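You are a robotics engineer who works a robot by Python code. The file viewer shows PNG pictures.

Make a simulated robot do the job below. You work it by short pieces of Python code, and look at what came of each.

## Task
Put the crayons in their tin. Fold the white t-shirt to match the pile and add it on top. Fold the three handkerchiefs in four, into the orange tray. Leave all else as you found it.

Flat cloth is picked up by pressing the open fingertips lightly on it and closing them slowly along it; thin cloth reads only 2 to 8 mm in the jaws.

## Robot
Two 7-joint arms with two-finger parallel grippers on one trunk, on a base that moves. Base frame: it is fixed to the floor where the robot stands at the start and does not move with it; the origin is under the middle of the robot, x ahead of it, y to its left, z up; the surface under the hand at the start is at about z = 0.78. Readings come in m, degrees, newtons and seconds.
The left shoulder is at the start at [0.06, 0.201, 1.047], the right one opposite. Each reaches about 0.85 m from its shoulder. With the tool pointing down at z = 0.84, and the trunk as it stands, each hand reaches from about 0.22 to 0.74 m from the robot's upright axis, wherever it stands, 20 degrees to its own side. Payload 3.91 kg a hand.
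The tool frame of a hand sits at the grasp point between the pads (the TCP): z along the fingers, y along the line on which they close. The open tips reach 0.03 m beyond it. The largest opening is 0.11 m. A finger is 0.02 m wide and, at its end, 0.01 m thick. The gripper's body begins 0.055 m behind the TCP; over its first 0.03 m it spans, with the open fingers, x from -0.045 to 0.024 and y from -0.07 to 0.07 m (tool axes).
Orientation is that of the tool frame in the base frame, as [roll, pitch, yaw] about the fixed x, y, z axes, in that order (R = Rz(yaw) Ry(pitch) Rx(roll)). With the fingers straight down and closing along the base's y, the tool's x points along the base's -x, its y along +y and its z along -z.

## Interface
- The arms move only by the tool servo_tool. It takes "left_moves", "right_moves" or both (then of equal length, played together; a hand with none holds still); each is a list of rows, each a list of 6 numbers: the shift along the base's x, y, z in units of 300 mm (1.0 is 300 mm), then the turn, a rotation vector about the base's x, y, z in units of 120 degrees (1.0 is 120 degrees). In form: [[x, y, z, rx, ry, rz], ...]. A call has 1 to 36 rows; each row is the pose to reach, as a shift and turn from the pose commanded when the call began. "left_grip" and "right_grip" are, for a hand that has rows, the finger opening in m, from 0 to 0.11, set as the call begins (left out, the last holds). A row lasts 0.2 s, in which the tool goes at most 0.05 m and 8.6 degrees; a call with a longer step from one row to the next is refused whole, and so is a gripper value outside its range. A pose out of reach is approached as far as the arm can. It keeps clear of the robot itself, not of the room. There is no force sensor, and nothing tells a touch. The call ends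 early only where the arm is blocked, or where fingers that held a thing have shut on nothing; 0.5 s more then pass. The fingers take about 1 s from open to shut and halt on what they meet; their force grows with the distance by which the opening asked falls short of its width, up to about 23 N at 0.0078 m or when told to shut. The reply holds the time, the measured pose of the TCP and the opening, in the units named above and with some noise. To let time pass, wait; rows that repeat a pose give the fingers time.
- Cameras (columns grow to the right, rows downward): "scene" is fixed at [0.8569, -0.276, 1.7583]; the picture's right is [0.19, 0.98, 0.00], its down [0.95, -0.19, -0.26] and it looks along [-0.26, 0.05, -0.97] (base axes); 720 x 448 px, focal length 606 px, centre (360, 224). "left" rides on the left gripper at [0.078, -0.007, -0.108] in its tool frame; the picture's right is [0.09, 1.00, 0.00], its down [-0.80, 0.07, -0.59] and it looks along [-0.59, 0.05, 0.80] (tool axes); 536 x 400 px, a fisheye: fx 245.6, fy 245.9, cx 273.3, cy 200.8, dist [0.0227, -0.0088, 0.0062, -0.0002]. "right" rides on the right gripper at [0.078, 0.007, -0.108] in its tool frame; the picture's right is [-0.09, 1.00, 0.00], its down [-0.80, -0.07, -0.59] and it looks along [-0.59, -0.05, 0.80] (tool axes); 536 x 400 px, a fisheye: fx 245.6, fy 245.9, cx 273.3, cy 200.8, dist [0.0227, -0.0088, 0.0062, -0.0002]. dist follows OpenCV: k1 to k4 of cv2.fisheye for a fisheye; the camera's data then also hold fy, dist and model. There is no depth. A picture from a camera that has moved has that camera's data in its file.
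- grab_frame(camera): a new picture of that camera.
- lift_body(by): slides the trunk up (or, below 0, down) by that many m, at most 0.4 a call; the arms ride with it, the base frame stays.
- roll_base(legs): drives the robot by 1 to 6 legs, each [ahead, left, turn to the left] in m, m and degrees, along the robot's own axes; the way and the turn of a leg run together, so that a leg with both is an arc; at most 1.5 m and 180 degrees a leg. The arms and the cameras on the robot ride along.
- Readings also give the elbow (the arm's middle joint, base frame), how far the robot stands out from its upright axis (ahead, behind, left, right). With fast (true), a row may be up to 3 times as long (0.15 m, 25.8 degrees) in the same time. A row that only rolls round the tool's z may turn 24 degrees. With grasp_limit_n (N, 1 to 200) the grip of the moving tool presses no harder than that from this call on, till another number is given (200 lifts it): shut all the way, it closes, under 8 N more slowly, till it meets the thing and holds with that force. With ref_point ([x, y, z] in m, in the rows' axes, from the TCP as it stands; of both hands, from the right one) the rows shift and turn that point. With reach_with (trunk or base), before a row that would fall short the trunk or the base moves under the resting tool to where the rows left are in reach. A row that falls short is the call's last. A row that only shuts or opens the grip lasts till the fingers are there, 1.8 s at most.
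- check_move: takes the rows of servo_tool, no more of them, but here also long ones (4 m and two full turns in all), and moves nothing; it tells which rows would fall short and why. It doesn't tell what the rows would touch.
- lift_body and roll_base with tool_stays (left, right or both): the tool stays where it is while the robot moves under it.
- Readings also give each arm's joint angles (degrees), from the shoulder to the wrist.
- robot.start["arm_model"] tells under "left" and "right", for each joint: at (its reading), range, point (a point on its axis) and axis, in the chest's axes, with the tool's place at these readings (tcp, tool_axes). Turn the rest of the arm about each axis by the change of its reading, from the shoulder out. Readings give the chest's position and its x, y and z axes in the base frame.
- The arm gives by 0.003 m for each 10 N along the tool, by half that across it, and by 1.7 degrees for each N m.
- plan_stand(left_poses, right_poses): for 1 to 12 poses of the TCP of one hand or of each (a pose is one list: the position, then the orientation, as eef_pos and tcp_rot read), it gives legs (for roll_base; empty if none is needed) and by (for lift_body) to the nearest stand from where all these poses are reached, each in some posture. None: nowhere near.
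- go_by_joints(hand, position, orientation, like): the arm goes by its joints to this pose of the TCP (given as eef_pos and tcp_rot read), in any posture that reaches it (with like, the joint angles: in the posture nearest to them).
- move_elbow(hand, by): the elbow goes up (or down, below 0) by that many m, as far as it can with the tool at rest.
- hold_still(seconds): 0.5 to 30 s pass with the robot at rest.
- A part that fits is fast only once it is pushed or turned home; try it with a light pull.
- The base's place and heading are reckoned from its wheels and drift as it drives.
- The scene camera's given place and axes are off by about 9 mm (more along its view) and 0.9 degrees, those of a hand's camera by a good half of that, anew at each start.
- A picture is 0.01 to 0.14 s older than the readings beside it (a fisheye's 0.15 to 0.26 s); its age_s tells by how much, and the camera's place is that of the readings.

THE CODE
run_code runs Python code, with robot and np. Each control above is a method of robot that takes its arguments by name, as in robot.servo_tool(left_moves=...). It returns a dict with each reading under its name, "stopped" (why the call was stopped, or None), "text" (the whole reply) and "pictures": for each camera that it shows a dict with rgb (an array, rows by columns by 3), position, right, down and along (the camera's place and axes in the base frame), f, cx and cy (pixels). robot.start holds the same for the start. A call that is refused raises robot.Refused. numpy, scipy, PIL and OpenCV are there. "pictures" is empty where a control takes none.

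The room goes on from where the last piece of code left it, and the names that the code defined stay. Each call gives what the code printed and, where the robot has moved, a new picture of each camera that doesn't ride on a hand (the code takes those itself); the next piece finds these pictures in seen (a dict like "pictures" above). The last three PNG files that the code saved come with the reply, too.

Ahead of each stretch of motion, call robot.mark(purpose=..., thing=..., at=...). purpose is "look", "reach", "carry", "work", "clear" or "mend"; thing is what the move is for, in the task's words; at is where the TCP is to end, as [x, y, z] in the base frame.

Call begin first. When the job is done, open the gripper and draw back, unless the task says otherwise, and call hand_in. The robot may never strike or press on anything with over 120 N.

Request:
begin()

```text
The code runs in /workdir/runs/start0.
clock: 0.0
left_eef_pos: [0.4959, 0.1432, 0.991]
left_tcp_rot: [180.0, -0.1, -180.0]
left_opening: 0.1099
left_joint angles: [-15.5, 32.4, -2.5, 89.3, -20.2, 64.5, 23.0]
left_elbow: [0.235, 0.254, 1.331]
right_eef_pos: [0.4096, -0.1744, 0.9446]
right_tcp_rot: [180.0, -0.1, 180.0]
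right_opening: 0.1099
right_joint angles: [-9.5, 23.3, 0.6, 112.0, -25.9, 51.3, 27.5]
right_elbow: [0.192, -0.287, 1.346]
trunk travel left (down, up): [-0.491, 0.099]
robot x, y, heading: [-0.0006, -0.0031, 0.2]
stands out: [0.55, 0.29, 0.32, 0.35]
chest position: [0.002, -0.0001, 1.0463]
chest axes: [[1.0, 0.0, -0.0019], [0.0, 1.0, 0.0001], [0.0019, -0.0001, 1.0]]
at 0 s; pictures: scene
```

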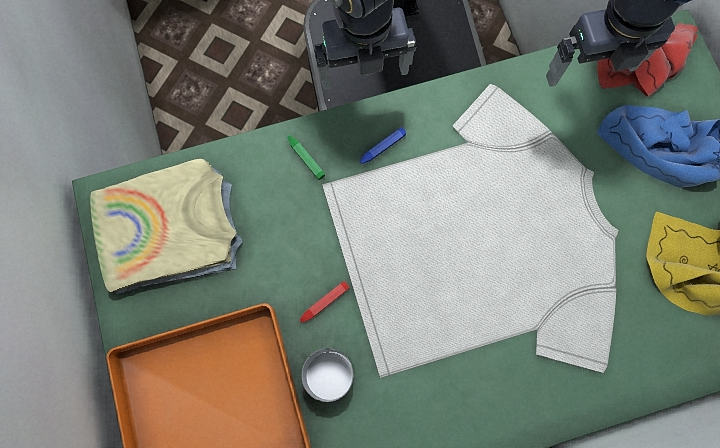

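```python
import cv2, json
from PIL import Image
print({k:(v if k not in('pictures',) else '') for k,v in robot.start.items()})
def save(p,name,s=1):
    im=Image.fromarray(p['rgb']); 
    if s!=1: im=im.resize((int(im.width*s),int(im.height*s)),Image.LANCZOS)
    im.save(name)
P={}
for c in ['scene','left','right']:
    r=robot.grab_frame(camera=c); P[c]=r['pictures'][c]
    print({k:v for k,v in P[c].items() if k!='rgb'})
    save(P[c],c+'.png',2)
```

```text
{'stopped': None, 'text': 'clock: 0.0\nleft_eef_pos: [0.4959, 0.1432, 0.991]\nleft_tcp_rot: [180.0, -0.1, -180.0]\nleft_opening: 0.1099\nleft_joint angles: [-15.5, 32.4, -2.5, 89.3, -20.2, 64.5, 23.0]\nleft_elbow: [0.235, 0.254, 1.331]\nright_eef_pos: [0.4096, -0.1744, 0.9446]\nright_tcp_rot: [180.0, -0.1, 180.0]\nright_opening: 0.1099\nright_joint angles: [-9.5, 23.3, 0.6, 112.0, -25.9, 51.3, 27.5]\nright_elbow: [0.192, -0.287, 1.346]\ntrunk travel left (down, up): [-0.491, 0.099]\nrobot x, y, heading: [-0.0006, -0.0031, 0.2]\nstands out: [0.55, 0.29, 0.32, 0.35]\nchest position: [0.002, -0.0001, 1.0463]\nchest axes: [[1.0, 0.0, -0.0019], [0.0, 1.0, 0.0001], [0.0019, -0.0001, 1.0]]', 'clock': 0.0, 'left_eef_pos': [0.4959, 0.1432, 0.991], 'left_tcp_rot': [180.0, -0.1, -180.0], 'left_opening': 0.1099, 'left_joint angles': [-15.5, 32.4, -2.5, 89.3, -20.2, 64.5, 23.0], 'left_elbow': [0.235, 0.254, 1.331], 'right_eef_pos': [0.4096, -0.1744, 0.9446], 'right_tcp_rot': [180.0, -0.1, 180.0], 'right_opening': 0.1099, 'right_joint angles': [-9.5, 23.3, 0.6, 112.0, -25.9, 51.3, 27.5], 'right_elbow': [0.192, -0.287, 1.346], 'trunk travel left (down, up)': [-0.491, 0.099], 'robot x, y, heading': [-0.0006, -0.0031, 0.2], 'stands out': [0.55, 0.29, 0.32, 0.35], 'chest position': [0.002, -0.0001, 1.0463], 'chest axes': [[1.0, 0.0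, -0.0019], [0.0, 1.0, 0.0001], [0.0019, -0.0001, 1.0]], 'pictures': '', 'arm_model': {'left': {'at': [-15.53, 32.42, -2.53, 89.27, -20.17, 64.53, 23.03], 'range': [[-129.0, 129.0], [-84.0, 118.0], [-147.0, 147.0], [2.0, 152.0], [-164.0, 164.0], [-115.0, 115.0], [-172.0, 172.0]], 'point': [[0.0583, 0.1463, -0.1509], [0.058, 0.2015, 0.0003], [0.1102, 0.2172, 0.0858], [0.232, 0.2538, 0.2853], [0.315, 0.2185, 0.2426], [0.4915, 0.1434, 0.1518], [0.4917, 0.1434, 0.0818]], 'axis': [[-0.0018, 0.343, 0.9393], [0.2684, 0.905, -0.33], [-0.5149, -0.1547, -0.8432], [0.2322, 0.9217, -0.3109], [-0.8318, 0.3538, 0.4278], [0.3918, 0.92, 0.0009], [-0.0026, 0.0002, 1.0]], 'slides': [False, False, False, False, False, False, False], 'tcp': [0.492, 0.1434, -0.0532], 'tool_axes': [[-1.0, 0.0006, -0.0026], [0.0006, 1.0, -0.0002], [0.0026, -0.0002, -1.0]]}, 'right': {'at': [-9.47, 23.3, 0.6, 112.03, -25.95, 51.28, 27.54], 'range': [[-129.0, 129.0], [-84.0, 118.0], [-147.0, 147.0], [2.0, 152.0], [-164.0, 164.0], [-115.0, 115.0], [-172.0, 172.0]], 'point': [[0.0583, -0.1461, -0.1508], [0.058, -0.2013, 0.0004], [0.0974, -0.227, 0.0902], [0.1893, -0.287, 0.2998], [0.2585, -0.2509, 0.2375], [0.4055, -0.1743, 0.1051], [0.4056, -0.1742, 0.0351]], 'axis': [[0.0018, 0.3428, -0.9394], [-0.1652, 0.9266, 0.3378], [0.3885, -0.2537, 0.8859], [-0.1747, 0.9237, 0.3411], [0.6929, 0.3614, -0.6239], [-0.4631, 0.8863, -0.0009], [0.0024, 0.0002, -1.0]], 'slides': [False, False, False, False, False, False, False], 'tcp': [0.406, -0.1742, -0.0999], 'tool_axes': [[-1.0, -0.0008, -0.0024], [-0.0008, 1.0, 0.0002], [0.0024, 0.0002, -1.0]]}}}
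{'position': array([ 0.8569, -0.276 ,  1.7583]), 'right': array([0.1944, 0.9809, 0.    ]), 'down': array([ 0.9472, -0.1877, -0.2601]), 'along': array([-0.2552,  0.0506, -0.9656]), 'f': 606.4, 'cx': 360.0, 'cy': 224.0, 'age_s': 0.102}
{'position': array([0.4189, 0.1364, 1.0997]), 'right': array([-0.088 ,  0.9962,  0.0022]), 'down': array([0.8013, 0.0694, 0.5943]), 'along': array([ 0.5918,  0.054 , -0.8043]), 'f': 245.6, 'cx': 273.3, 'cy': 200.8, 'fy': 245.9, 'dist': array([ 0.0227, -0.0088,  0.0062, -0.0002]), 'model': 'fisheye', 'age_s': 0.24}
{'position': array([ 0.3331, -0.1678,  1.0534]), 'right': array([0.0867, 0.9962, 0.0023]), 'down': array([ 0.8016, -0.0712,  0.5937]), 'along': array([ 0.5916, -0.0496, -0.8047]), 'f': 245.6, 'cx': 273.3, 'cy': 200.8, 'fy': 245.9, 'dist': array([ 0.0227, -0.0088,  0.0062, -0.0002]), 'model': 'fisheye', 'age_s': 0.201}
at 0 s; pictures: scene.png, left.png, right.png
```

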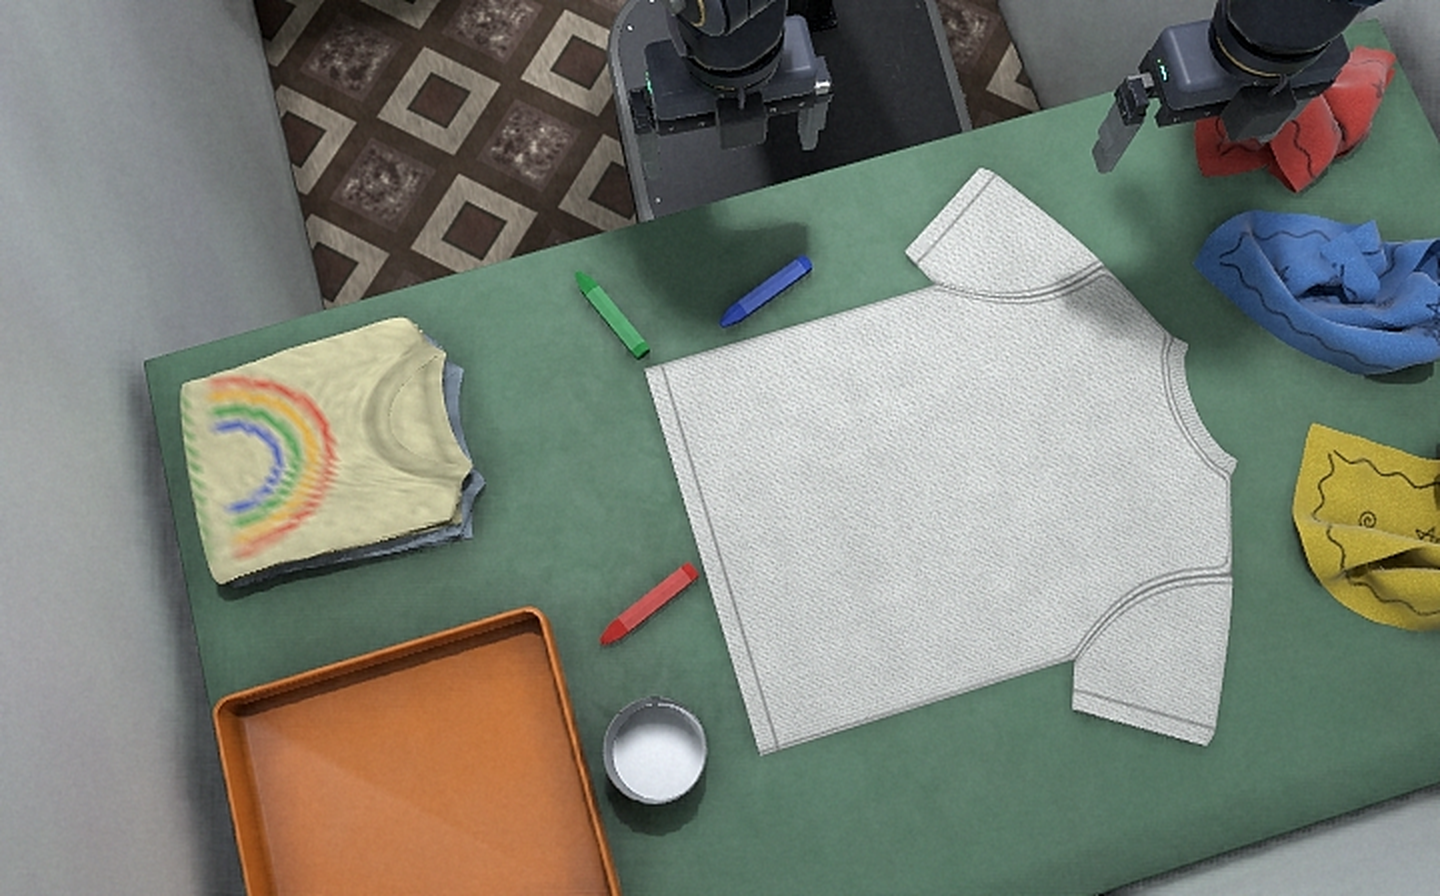

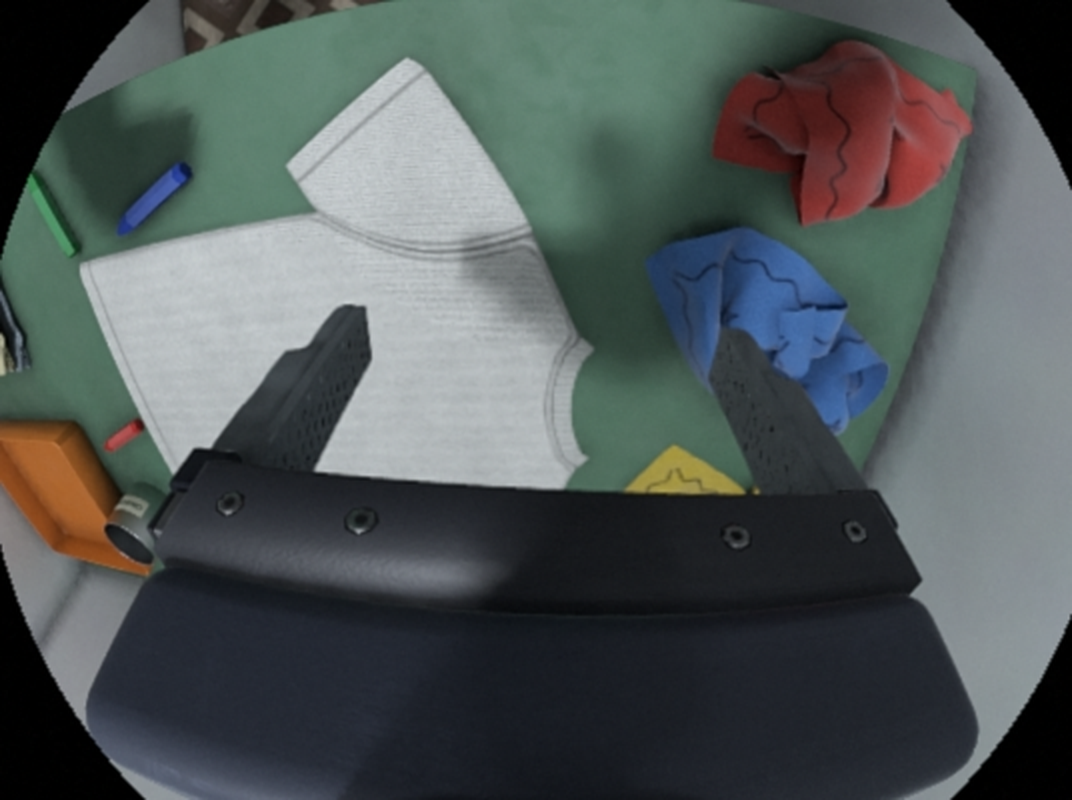

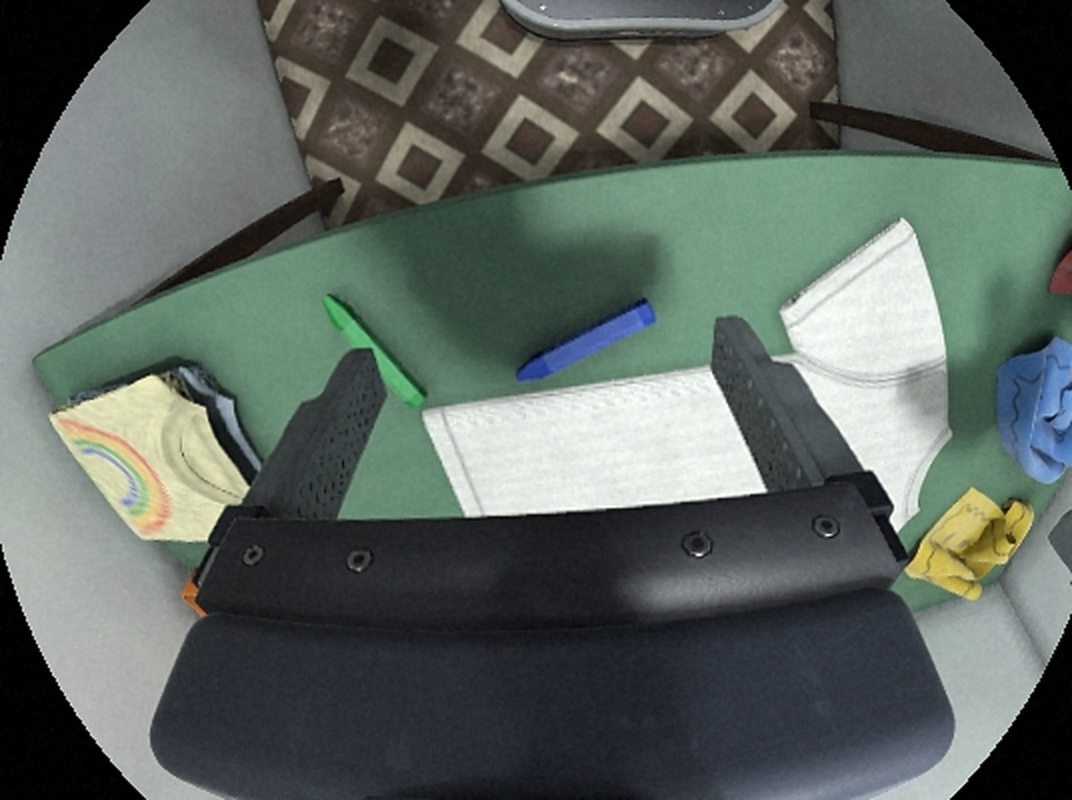

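```python
from scipy.spatial.transform import Rotation as Rot
def proj(p,X):
    X=np.asarray(X,float); d=X-p['position']
    x=d@p['right'];y=d@p['down'];z=d@p['along']
    if p.get('model')=='fisheye':
        r=np.hypot(x,y)+1e-12; th=np.arctan2(r,z); k=p['dist']
        td=th*(1+k[0]*th**2+k[1]*th**4+k[2]*th**6+k[3]*th**8)
        return np.stack([p['cx']+p['f']*td*x/r,p['cy']+p['fy']*td*y/r],-1)
    return np.stack([p['cx']+p['f']*x/z,p['cy']+p['f']*y/z],-1)
def ray(p,u,v):
    if p.get('model')=='fisheye':
        a=(u-p['cx'])/p['f'];b=(v-p['cy'])/p['fy'];td=np.hypot(a,b)+1e-12;k=p['dist'];th=td
        for i in range(20): th=td/(1+k[0]*th**2+k[1]*th**4+k[2]*th**6+k[3]*th**8)
        d=np.sin(th)*(a/td*p['right']+b/td*p['down'])+np.cos(th)*p['along']
    else:
        d=(u-p['cx'])/p['f']*p['right']+(v-p['cy'])/p['f']*p['down']+p['along']
    return d/np.linalg.norm(d)
def bp(p,u,v,z=0.78):
    d=ray(p,u,v); return p['position']+d*(z-p['position'][2])/d[2]
def tri(obs):
    A=np.zeros((3,3));b=np.zeros(3)
    for p,u,v in obs:
        d=ray(p,u,v);M=np.eye(3)-np.outer(d,d);A+=M;b+=M@p['position']
    X=np.linalg.solve(A,b)
    return X,[np.linalg.norm(np.cross(X-p['position'],ray(p,u,v))) for p,u,v in obs]
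def ortho(p,name=None,xr=(0.2,1.0),yr=(-0.8,0.55),z=0.78,s=1000,grid=0.05,pts=()):
    # rows: x grows downward; cols: y grows right
    xs=np.arange(xr[0],xr[1],1/s);ys=np.arange(yr[0],yr[1],1/s)
    Y,X=np.meshgrid(ys,xs);G=np.stack([X,Y,np.full_like(X,z)],-1)
    uv=proj(p,G).astype(np.float32)
    im=cv2.remap(p['rgb'],uv[...,0],uv[...,1],cv2.INTER_CUBIC)
    im=np.ascontiguousarray(im)
    if grid:
        ov=im.copy()
        for x in np.arange(np.ceil(xr[0]/grid)*grid,xr[1],grid):
            r=int(round((x-xr[0])*s));cv2.line(ov,(0,r),(im.shape[1],r),(255,255,0),1);cv2.putText(im,'%.2f'%x,(2,r-2),0,0.45,(255,0,255),1);cv2.putText(ov,'%.2f'%x,(2,r-2),0,0.45,(255,0,255),1)
        for y in np.arange(np.ceil(yr[0]/grid)*grid,yr[1],grid):
            c=int(round((y-yr[0])*s));cv2.line(ov,(c,0),(c,im.shape[0]),(255,255,0),1);cv2.putText(im,'%.2f'%y,(c+1,12),0,0.4,(255,0,255),1);cv2.putText(ov,'%.2f'%y,(c+1,12),0,0.4,(255,0,255),1)
        im=cv2.addWeighted(ov,0.3,im,0.7,0)
    for q in pts:
        cv2.drawMarker(im,(int((q[1]-yr[0])*s),int((q[0]-xr[0])*s)),(255,0,0),cv2.MARKER_CROSS,12,1)
    if name: Image.fromarray(im).save(name)
    return im
for c in P: ortho(P[c],'o_'+c+'.png')
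S,L,R=P['scene'],P['left'],P['right']
pts={'sleeve_near_out':[(S,985,168),(L,410,58),(R,903,219)],'sleeve_near_in':[(S,906,251),(L,287,165),(R,781,312)],
'hem_near':[(S,645,370),(L,80,264),(R,421,411)],'neck_near':[(S,1188,344),(L,593,348),(R,951,432)],'neck_far':[(S,1238,463),(L,587,460),(R,918,513)],'bluetip':[(S,722,325),(L,120,233),(R,517,377)]}
for k,o in pts.items():
    o=[(p,u/2-.25,v/2-.25) for p,u,v in o]
    print(k,np.round(tri(o)[0],4),np.round(tri(o)[1],4),'LR',np.round(tri(o[1:])[0],4),[np.round(bp(*q)[:2],4) for q in o])
```

```text
sleeve_near_out [0.4014 0.0527 0.7924] [0.0048 0.0036 0.0029] LR [0.404  0.0541 0.7876] [array([0.3903, 0.0567]), array([0.4031, 0.0522]), array([0.4065, 0.0603])]
sleeve_near_in [ 0.4653 -0.0321  0.7945] [0.0053 0.0048 0.0016] LR [ 0.4689 -0.0302  0.7901] [array([ 0.4545, -0.031 ]), array([ 0.4703, -0.0356]), array([ 0.4744, -0.025 ])]
hem_near [ 0.5267 -0.2716  0.7905] [0.0054 0.0053 0.0006] LR [ 0.5319 -0.274   0.7848] [array([ 0.5181, -0.2743]), array([ 0.5348, -0.2816]), array([ 0.534 , -0.2752])]
neck_near [0.5915 0.1817 0.7916] [0.0035 0.0046 0.0031] LR [0.5985 0.1871 0.7842] [array([0.5853, 0.1854]), array([0.6007, 0.1879]), array([0.6028, 0.1927])]
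neck_far [0.6991 0.1911 0.7948] [0.0034 0.005  0.0031] LR [0.7092 0.1974 0.7873] [array([0.6944, 0.1955]), array([0.715, 0.199]), array([0.7207, 0.2078])]
bluetip [ 0.5017 -0.2008  0.7951] [0.0055 0.0056 0.0001] LR [ 0.5067 -0.202   0.7893] [array([ 0.4908, -0.2021]), array([ 0.5102, -0.213 ]), array([ 0.5116, -0.2029])]
at 0 s; pictures: o_scene.png, o_left.png, o_right.png
```

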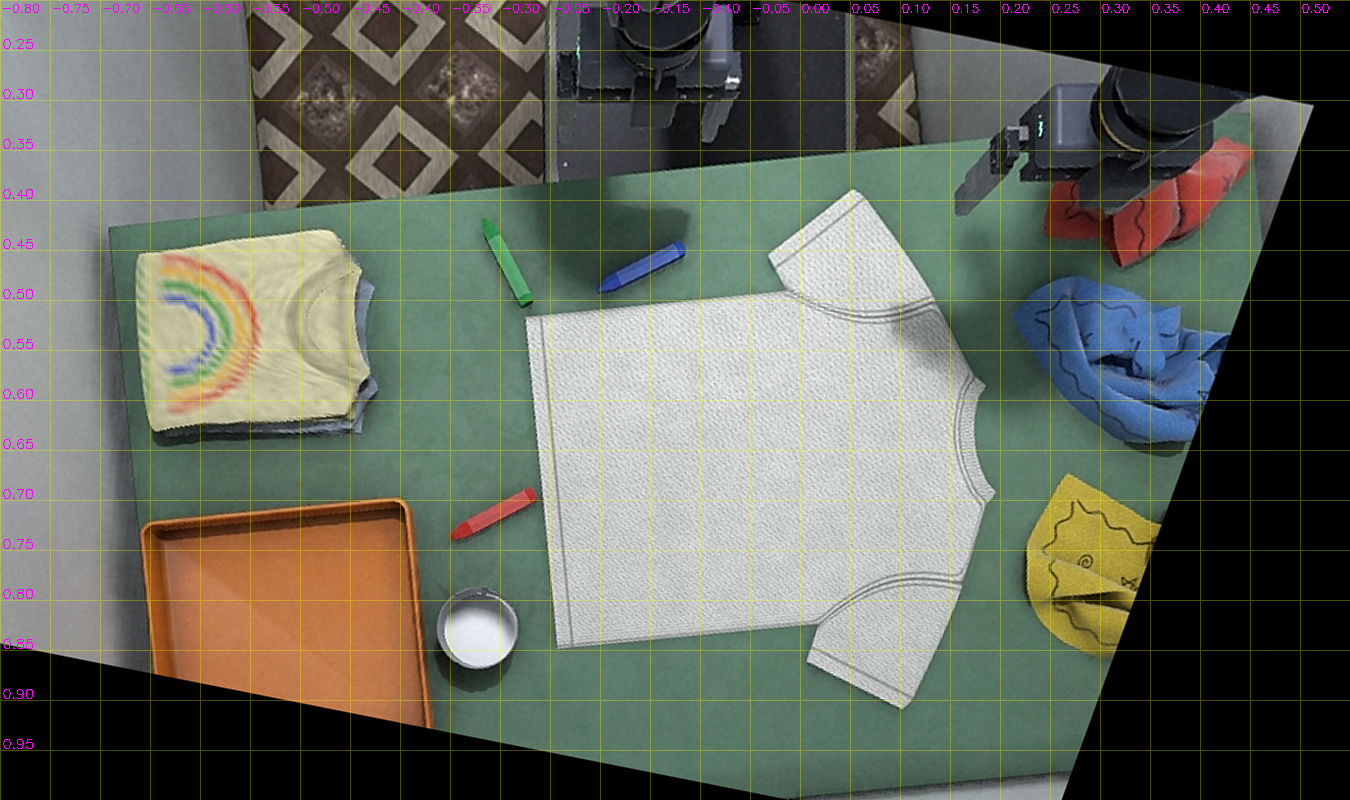

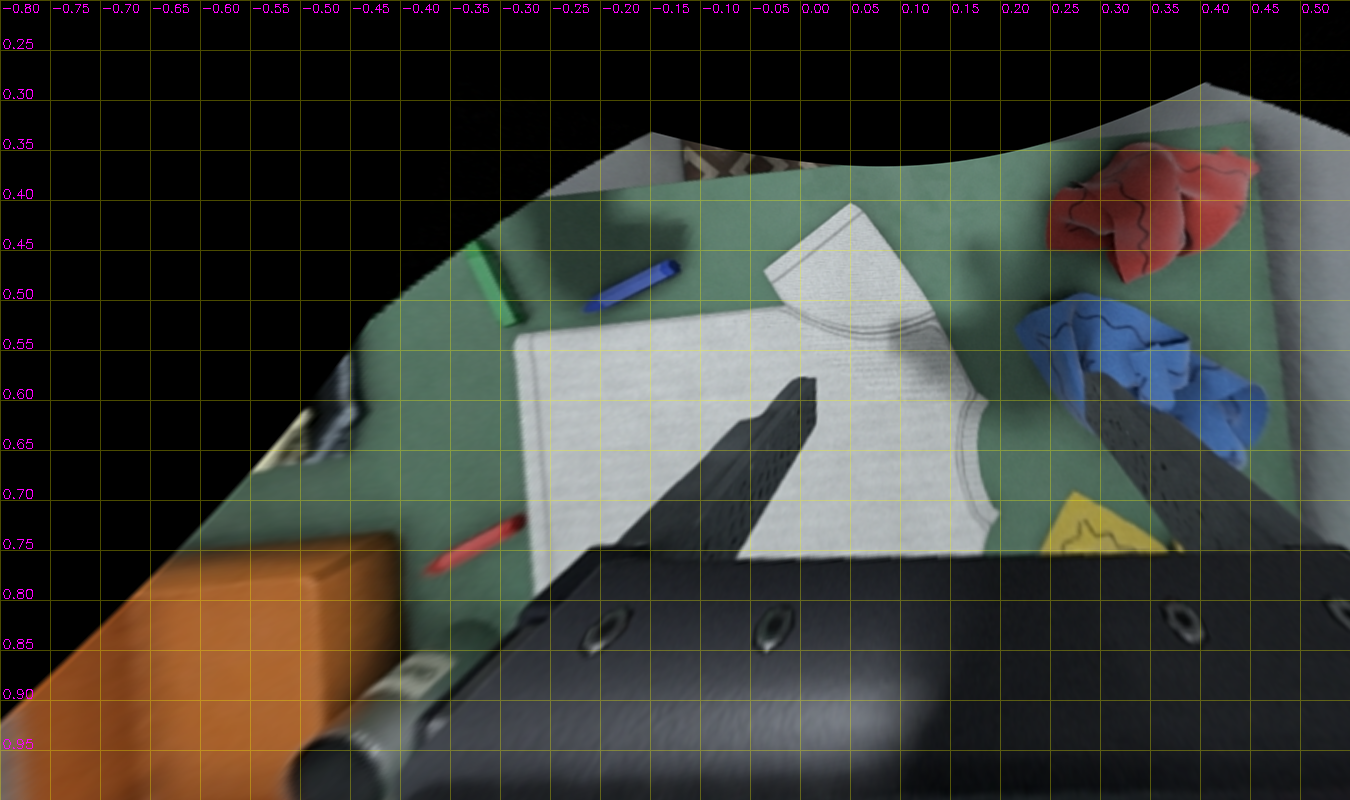

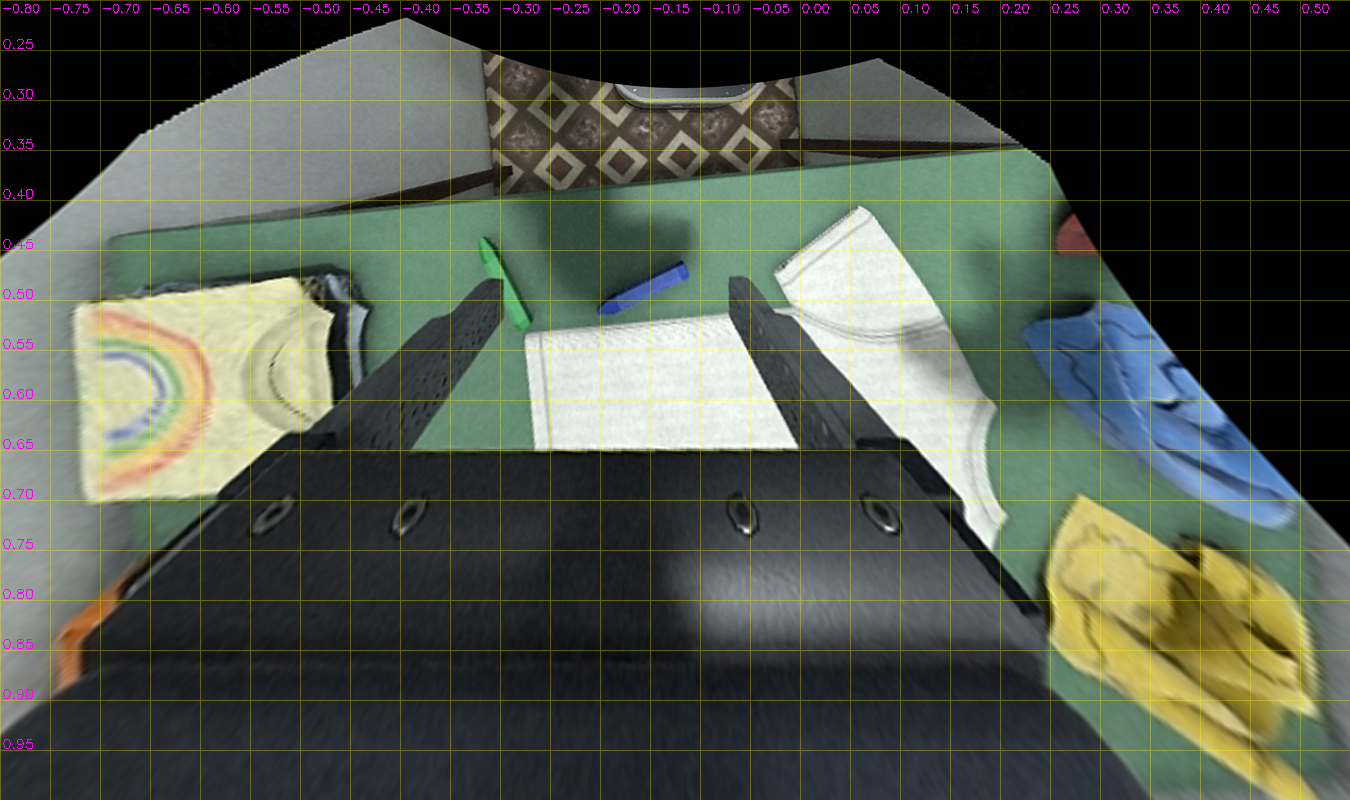

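```python
def grab(c,n=1):
    ps=[robot.grab_frame(camera=c)['pictures'][c] for i in range(n)]
    p=dict(ps[-1]); p['rgb']=np.mean([q['rgb'].astype(float) for q in ps],0).round().astype(np.uint8)
    p['position']=np.mean([q['position'] for q in ps],0)
    return p
def crop(p,u0,v0,u1,v1,s=5,name=None,step=10,gain=1.0):
    im=p['rgb'][v0:v1,u0:u1]
    im=cv2.resize(im,None,fx=s,fy=s,interpolation=cv2.INTER_CUBIC)
    if gain!=1: im=np.clip(255*(im/255.)**(1/gain),0,255).astype(np.uint8)
    if step:
        for u in range(-(-u0//step)*step,u1,step):
            c=int((u-u0+.5)*s);cv2.line(im,(c,0),(c,6),(255,255,0),1)
            if u%(2*step)==0:cv2.putText(im,str(u),(c-12,18),0,0.4,(255,255,0),1)
        for v in range(-(-v0//step)*step,v1,step):
            c=int((v-v0+.5)*s);cv2.line(im,(0,c),(6,c),(255,255,0),1)
            if v%(2*step)==0:cv2.putText(im,str(v),(8,c+4),0,0.4,(255,255,0),1)
    if name: Image.fromarray(im).save(name)
    return im
S0,L0,R0=grab('scene',6),grab('left',6),grab('right',6)
crop(S0,70,120,420,448,4,'a.png')
crop(L0,0,170,120,300,8,'b.png',gain=1.3)
crop(R0,0,140,160,320,6,'c.png',gain=1.2)
print(robot.grab_frame(camera='scene')['clock'] if 'clock' in robot.grab_frame(camera='scene') else None)
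# floor edges
for u,v in [(127,0),(160,152),(500,5),(520,52)]: print('floor',bp(S0,u,v,0))
for u,v in [(132,0),(163,112),(417,5),(420,72)]: print('floorR',bp(R0,u,v,0))
for z in (0.15,0.2,0.25,0.3,0.35): print(z,bp(R0,320,18,z),bp(R0,252,0,z),bp(R0,392,0,z),bp(S0,305,30,z),bp(S0,485,62,z),bp(S0,410,12,z))
```

```text
None
floor [-0.51772486 -0.79561292  0.        ]
floor [ 4.46763295e-02 -7.47460073e-01  2.22044605e-16]
floor [-0.25738208  0.4196191   0.        ]
floor [-7.48113388e-02  4.38995939e-01 -2.22044605e-16]
floorR [ 0.0162118  -0.73122462  0.        ]
floorR [ 0.55912997 -0.69283005  0.        ]
floorR [0.13923189 0.46037093 0.        ]
floorR [0.44661518 0.49002123 0.        ]
0.15 [ 0.24989305 -0.00054673  0.15      ] [ 0.17050737 -0.22215301  0.15      ] [0.16387854 0.26660991 0.15      ] [-0.19270238 -0.23648042  0.15      ] [0.01664826 0.26770399 0.15      ] [-0.19177154  0.08641799  0.15      ]
0.2 [ 0.25449826 -0.00980361  0.2       ] [ 0.1795063  -0.21914476  0.2       ] [0.17324435 0.24256685 0.2       ] [-0.16007158 -0.23770903  0.2       ] [0.04277061 0.25080092 0.2       ] [-0.15916967  0.07515088  0.2       ]
0.25 [ 0.25910348 -0.01906048  0.25      ] [ 0.18850523 -0.21613651  0.25      ] [0.18261016 0.2185238  0.25      ] [-0.12744078 -0.23893765  0.25      ] [0.06889297 0.23389786 0.25      ] [-0.12656781  0.06388376  0.25      ]
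0.3 [ 0.26370869 -0.02831736  0.3       ] [ 0.19750416 -0.21312827  0.3       ] [0.19197597 0.19448075 0.3       ] [-0.09480998 -0.24016626  0.3       ] [0.09501533 0.21699479 0.3       ] [-0.09396595  0.05261665  0.3       ]
0.35 [ 0.2683139  -0.03757424  0.35      ] [ 0.20650309 -0.21012002  0.35      ] [0.20134178 0.17043769 0.35      ] [-0.06217917 -0.24139487  0.35      ] [0.12113769 0.20009173 0.35      ] [-0.06136408  0.04134954  0.35      ]
at 0 s; pictures: a.png, b.png, c.png
```

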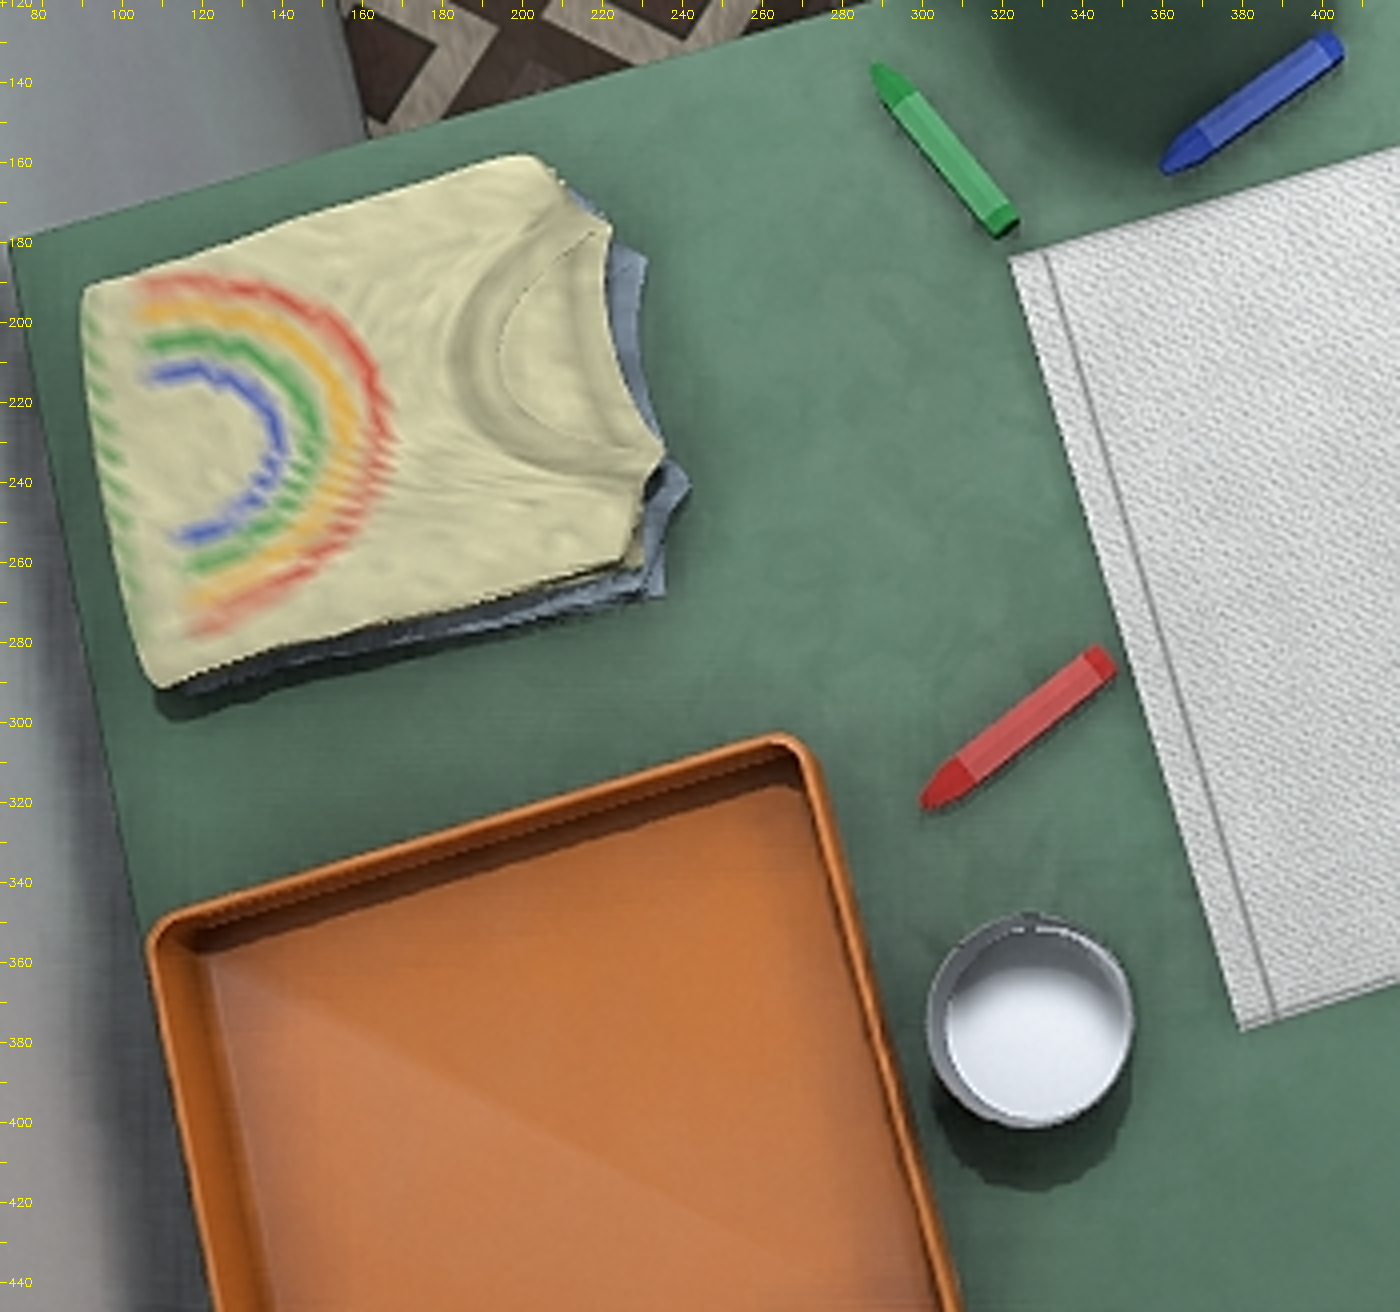

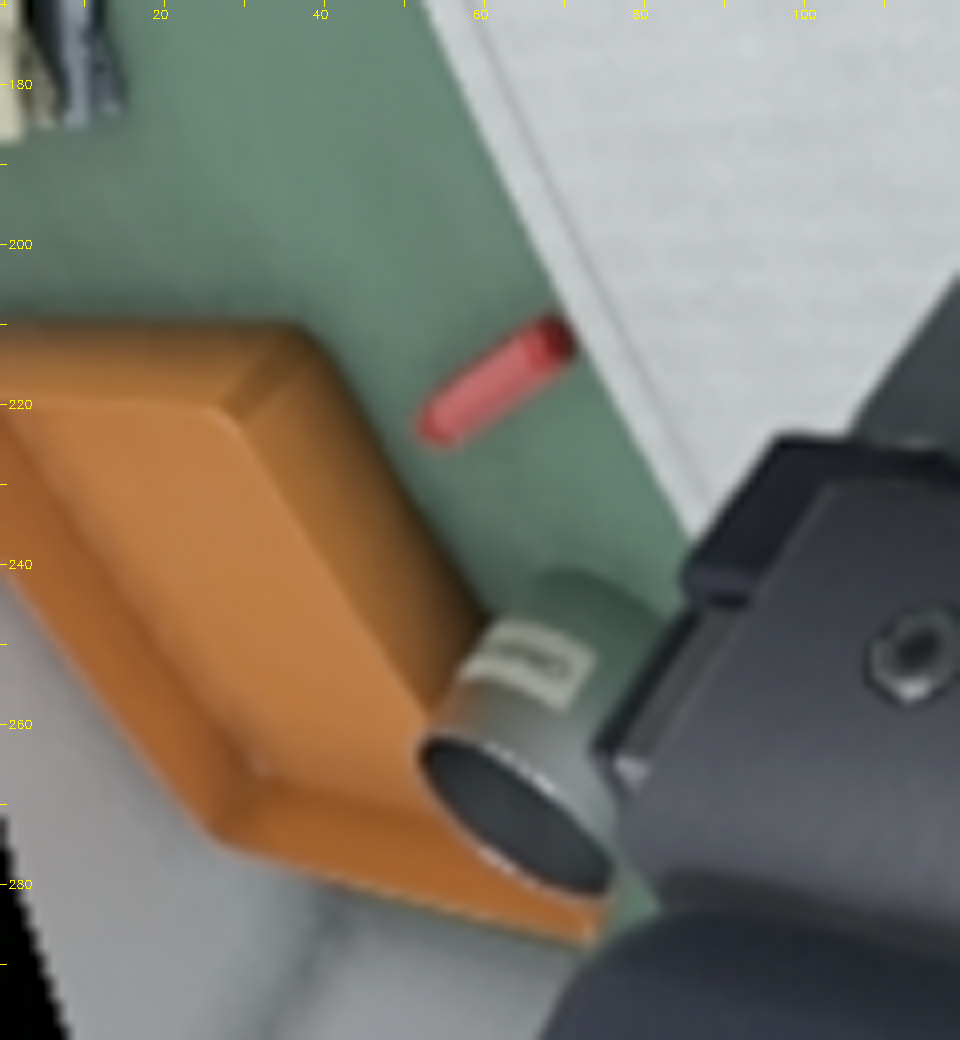

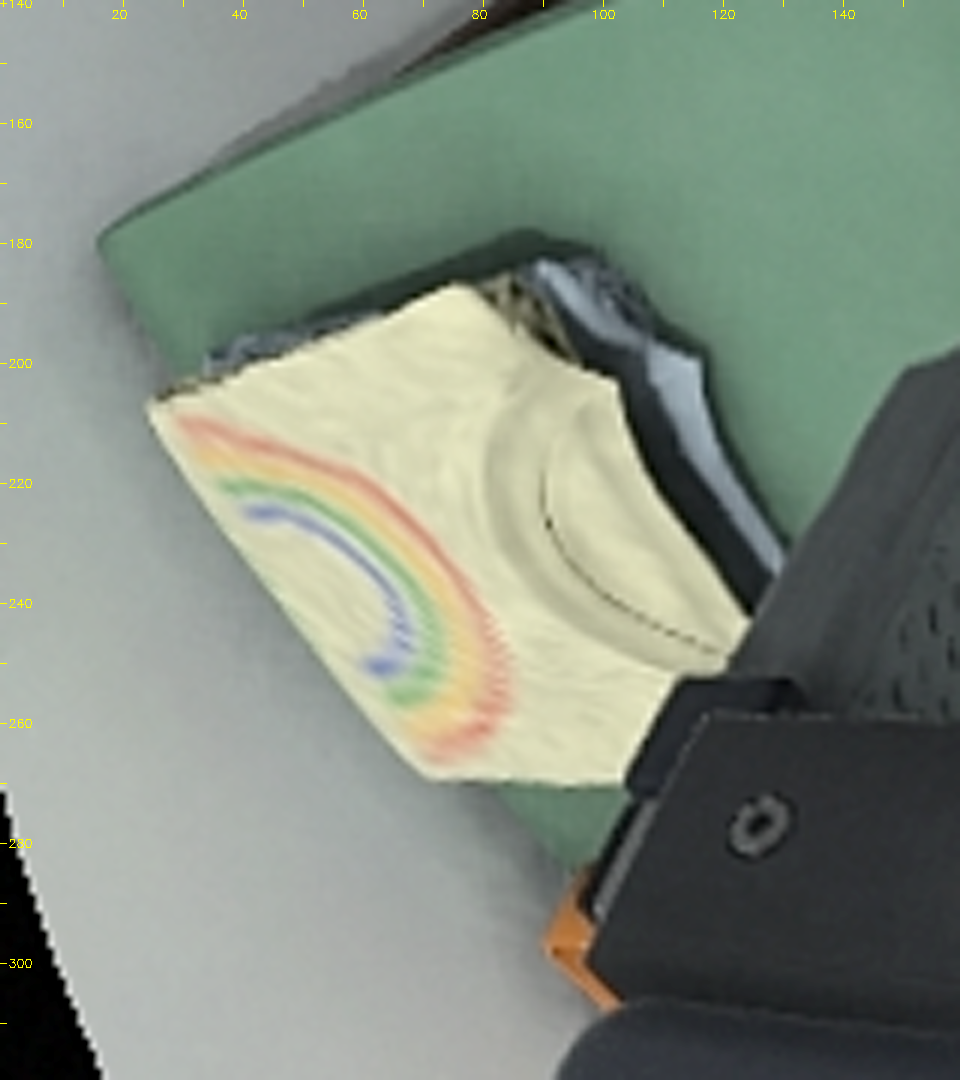

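```python
def tiles(items,name,half=14,s=8,cols=6):
    ims=[]
    for lab,p,u,v in items:
        M=np.array([[s,0,half*s-u*s],[0,s,half*s-v*s]],float)
        im=cv2.warpAffine(p['rgb'],M,(2*half*s,2*half*s),flags=cv2.INTER_CUBIC)
        c=half*s
        for k in range(-10,11,5):
            cv2.line(im,(c+k*s,0),(c+k*s,5),(255,255,0),1);cv2.line(im,(0,c+k*s),(5,c+k*s),(255,255,0),1)
        cv2.drawMarker(im,(c,c),(255,0,0),cv2.MARKER_CROSS,14,1)
        cv2.putText(im,'%s %.1f,%.1f'%(lab,u,v),(4,2*c-6),0,0.42,(255,0,255),1);ims.append(im)
    while len(ims)%cols: ims.append(np.zeros_like(ims[0]))
    Image.fromarray(np.vstack([np.hstack(ims[i:i+cols]) for i in range(0,len(ims),cols)])).save(name)
F={'so':[(S0,492.5,83.8),(L0,204.5,28.5),(R0,451.3,109)],'si':[(S0,452.5,125.3),(L0,143,82.5),(R0,390,155.7)],
'hn':[(S0,321.7,183.5),(L0,39.5,131.5),(R0,210.3,205.3)],'nn':[(S0,594,171.7),(L0,296.5,174),(R0,475.5,216)],'nf':[(S0,619,231.3),(L0,293.5,230),(R0,459,256.3)],
'ap':[(S0,467,142.5),(L0,157.5,106),(R0,397,176)],'tr':[(S0,71.5,180),(R0,16,179.5)],'tl':[(S0,688,9),(L0,488,33)],'yc':[(S0,656,211),(L0,336.5,222),(R0,486,243.5)]}
tiles([(k,)+o for k in F for o in F[k]],'a.png')
tiles([('f',L0,178,152),('f',L0,365,163),('f',R0,180,174),('f',R0,365,158)],'b.png',half=25,cols=4,s=7)
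for p,k in((L0,'left'),(R0,'right')):
    t=np.array(robot.start[k+'_eef_pos'])
    for sy in(-1,1):
        print(k,[np.round(proj(p,t+[dx,sy*0.055,-0.03]),1) for dx in(-0.01,0,0.01)])
```

```text
left [array([188.3, 150.4]), array([189.5, 164.2]), array([190.9, 177.1])]
left [array([357.4, 163.6]), array([353.6, 176.5]), array([350. , 188.7])]
right [array([188.2, 163.1]), array([192. , 176.1]), array([195.7, 188.3])]
right [array([357.5, 149.7]), array([356.2, 163.5]), array([354.9, 176.4])]
at 0 s; pictures: a.png, b.png
```

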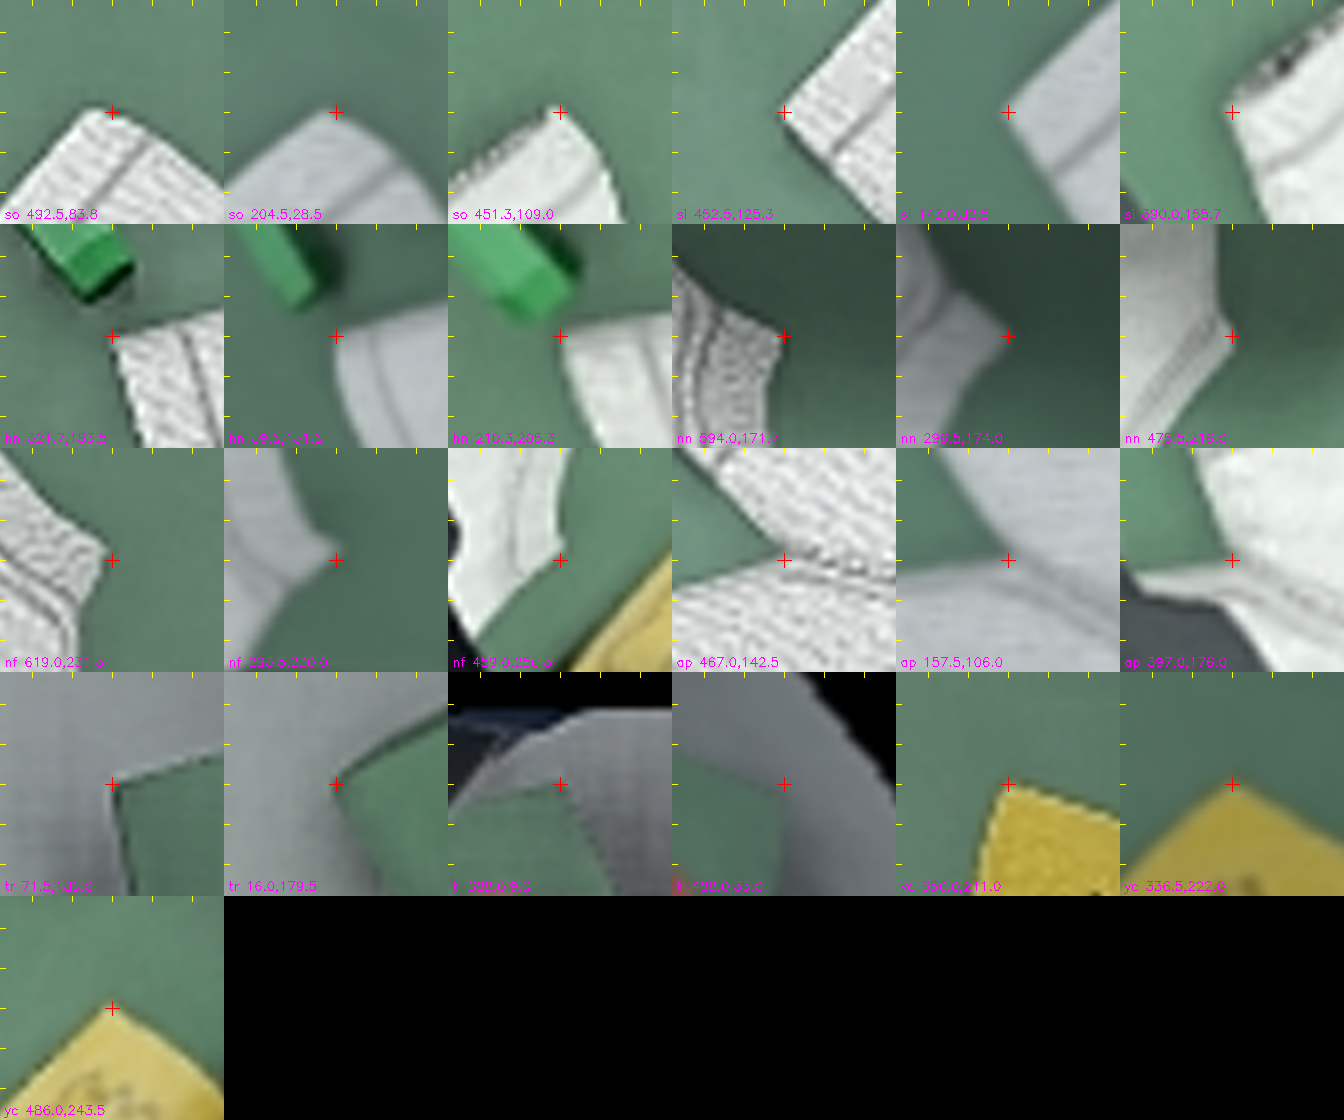

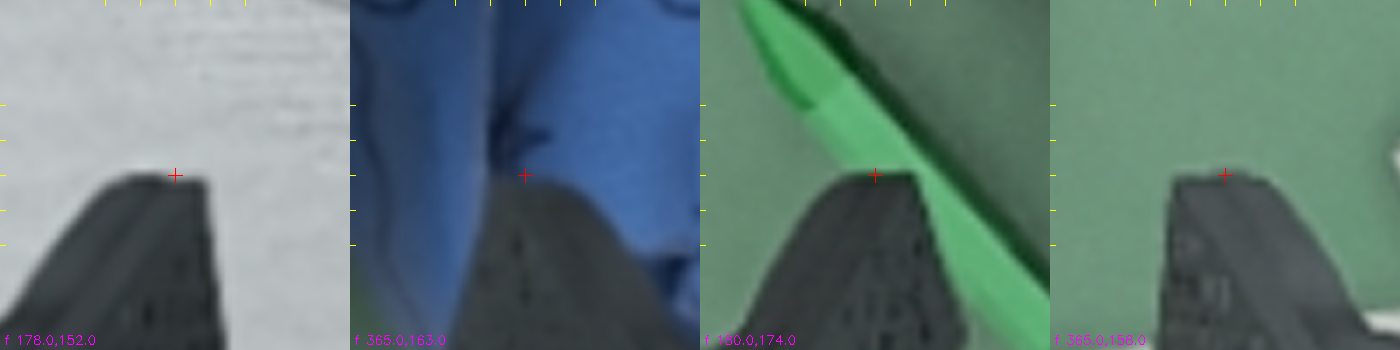

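```python
from scipy.optimize import least_squares
F={'so':[(S0,491,83.5),(L0,203.7,28.3),(R0,450.8,108.3)],'si':[(S0,452.3,125.7),(L0,142.6,82.7),(R0,389.7,155.3)],
'hn':[(S0,321.9,183.7),(L0,39.3,131.3),(R0,210.3,205.3)],'nn':[(S0,594,171.5),(L0,296.7,173.7),(R0,476,216.3)],'nf':[(S0,618.7,229.7),(L0,294,228.3),(R0,459.8,255)],
'ap':[(S0,467.3,141.5),(L0,157.8,105.5),(R0,397.3,176)],'tr':[(S0,71.5,180.3),(R0,15.7,179.7)],'tl':[(S0,688,9.3),(L0,488,34)],'yc':[(S0,655.3,211),(L0,337,221.8),(R0,485.8,242.5)]}
S0['cam']='scene';L0['cam']='left';R0['cam']='right'
def corr(p,e):
    q=dict(p);M=np.stack([p['right'],p['down'],p['along']],1)
    U,_,Vt=np.linalg.svd(M);M=U@Vt
    q['position']=p['position']+M@e[:3];M2=M@Rot.from_rotvec(e[3:6]).as_matrix()
    q['right'],q['down'],q['along']=M2.T;return q
def RM(rpy): return Rot.from_euler('xyz',rpy,degrees=True).as_matrix()
tips=[(L0,'left',-1,182.3,152.7),(L0,'left',1,359.5,163.3),(R0,'right',-1,185.7,173.7),(R0,'right',1,357.7,159)]
ZO={'tr':0,'tl':0,'yc':0.002}
def BA(F,ZO,verbose=True):
    keys=list(F)
    def unpack(x):
        return {'scene':x[:6],'left':x[6:12],'right':x[12:18]},x[18],x[19:22],x[22:].reshape(-1,3)
    def res(x):
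        E,zt,tp,X=unpack(x);r=[]
        for k,Xk in zip(keys,X):
            for p,u,v in F[k]: r+=list((proj(corr(p,E[p['cam']]),Xk)-[u,v])/0.6)
            zo=ZO.get(k,0.003)
            if zo is not None: r.append((Xk[2]-zt-zo)/0.001)
        for p,h,sy,u,v in tips:
            Xk=np.array(robot.start[h+'_eef_pos'])+RM(robot.start[h+'_tcp_rot'])@np.array([tp[0],sy*tp[1],tp[2]])
            r+=list((proj(corr(p,E[h]),Xk)-[u,v])/0.8)
        r+=list((tp-[0.007,0.055,0.03])/[0.003,0.0015,0.001])
        r+=list(E['scene']/np.array([.005,.005,.009,.009,.009,.009]))
        for h in('left','right'): r+=list(E[h]/np.array([.003,.003,.004,.005,.005,.005]))
        r.append((zt-0.78)/0.006)
        return np.array(r)
    x0=np.r_[np.zeros(18),0.78,0.007,0.055,0.03,np.concatenate([tri(F[k])[0] for k in keys])]
    s=least_squares(res,x0,x_scale=0.001);E,zt,tp,X=unpack(s.x)
    C=np.linalg.inv(s.jac.T@s.jac);sd=np.sqrt(np.diag(C))
    if verbose:
        print('cost',s.cost,'n',len(s.fun)-len(s.x),'zt',zt,sd[18],'tip',tp)
        for c in E: print(c,np.round(E[c][:3]*1000,1),np.round(np.degrees(E[c][3:]),2))
        for i,(k,Xk) in enumerate(zip(keys,X)): print(k,np.round(Xk,4),np.round(sd[22+3*i:25+3*i],4),[np.round(proj(corr(p,E[p['cam']]),Xk)-[u,v],1).tolist() for p,u,v in F[k]])
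    return E,zt,dict(zip(keys,X))
E,ZT,XF=BA(F,ZO)
Sc,Lc,Rc=[corr(p,E[p['cam']]) for p in(S0,L0,R0)]
print('tin rim',tri([(Sc,327,374.5),(Lc,64,271.5)]))
print('tray corner',tri([(Sc,270,305),(Lc,28,220)]))
print('pile',tri([(Sc,90,191),(Rc,24.5,206.5)]),tri([(Sc,108,291),(Rc,71,269)]),tri([(Sc,221.5,176.5),(Rc,102,203)]),tri([(Sc,202,158),(Rc,76,187)]))
for n,a,b in[('green',(288,135.5),(321.5,176.5)),('blue',(360,161.5),(404,130.5)),('red',(300,321),(346,284))]:
    print(n,bp(Sc,*a,ZT+.007),bp(Sc,*b,ZT+.007))
```

```text
cost 19.766775614196863 n 40 zt 0.7801940843598749 0.0023097630359442066 tip [0.00757478 0.05612117 0.02964648]
scene [ 1.6  0.5 -5. ] [-0.47  0.12  0.25]
left [1.9 2.3 5.1] [ 0.64 -0.37  0.7 ]
right [ 1.9 -4.4  0.4] [-0.16 -0.33  0.12]
so [0.4025 0.0554 0.783 ] [0.0021 0.0008 0.0023] [[-0.6, 0.3], [0.1, -0.2], [0.4, 0.3]]
si [ 0.4682 -0.0299  0.7842] [0.0021 0.0008 0.0024] [[0.3, 0.2], [0.4, -0.3], [-0.5, -0.0]]
hn [ 0.5269 -0.2725  0.7832] [0.0023 0.0013 0.0024] [[-0.0, 0.1], [-0.3, 0.2], [0.2, -0.2]]
nn [0.5977 0.1874 0.7831] [0.0024 0.0012 0.0024] [[0.0, 0.1], [-0.1, -0.1], [0.1, 0.1]]
nf [0.7046 0.197  0.7838] [0.0026 0.0013 0.0024] [[-0.1, 0.2], [0.2, 0.0], [-0.2, -0.4]]
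ap [ 0.5015 -0.0112  0.783 ] [0.0022 0.0008 0.0024] [[0.2, 0.1], [-0.2, -0.4], [-0.0, 0.3]]
tr [ 0.4335 -0.6902  0.7793] [0.0027 0.0036 0.0025] [[0.0, -0.5], [-0.1, 0.7]]
tl [0.3262 0.4519 0.7799] [0.0027 0.0025 0.0025] [[-0.4, -0.3], [0.2, 0.4]]
yc [0.6853 0.2691 0.7823] [0.0026 0.0016 0.0024] [[0.5, -0.1], [-0.3, -0.7], [-0.3, 0.5]]
tin rim (array([ 0.839037  , -0.31915992,  0.84973513]), [np.float64(0.00011942432830352781), np.float64(0.00011942432830365678)])
tray corner (array([ 0.71596236, -0.38911679,  0.82097717]), [np.float64(0.0024950214372002322), np.float64(0.002495021437200307)])
pile (array([ 0.47491644, -0.64674585,  0.81454626]), [np.float64(0.0007620356302475995), np.float64(0.000762035630247571)]) (array([ 0.64507742, -0.63351639,  0.81757033]), [np.float64(0.0005717800652437078), np.float64(0.0005717800652437079)]) (array([ 0.48991438, -0.43339631,  0.80841609]), [np.float64(0.0001601399798865044), np.float64(0.000160139979886432)]) (array([ 0.4534222 , -0.45997027,  0.81608563]), [np.float64(0.0009081321630281704), np.float64(0.0009081321630283206)])
green [ 0.43030278 -0.31375695  0.78719408] [ 0.5153109  -0.27071723  0.78719408]
blue [ 0.50179825 -0.20128398  0.78719408] [ 0.46104866 -0.11521214  0.78719408]
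red [ 0.74772879 -0.34896518  0.78719408] [ 0.70395331 -0.2655004   0.78719408]
at 0 s; pictures: none, as the robot has not moved
```

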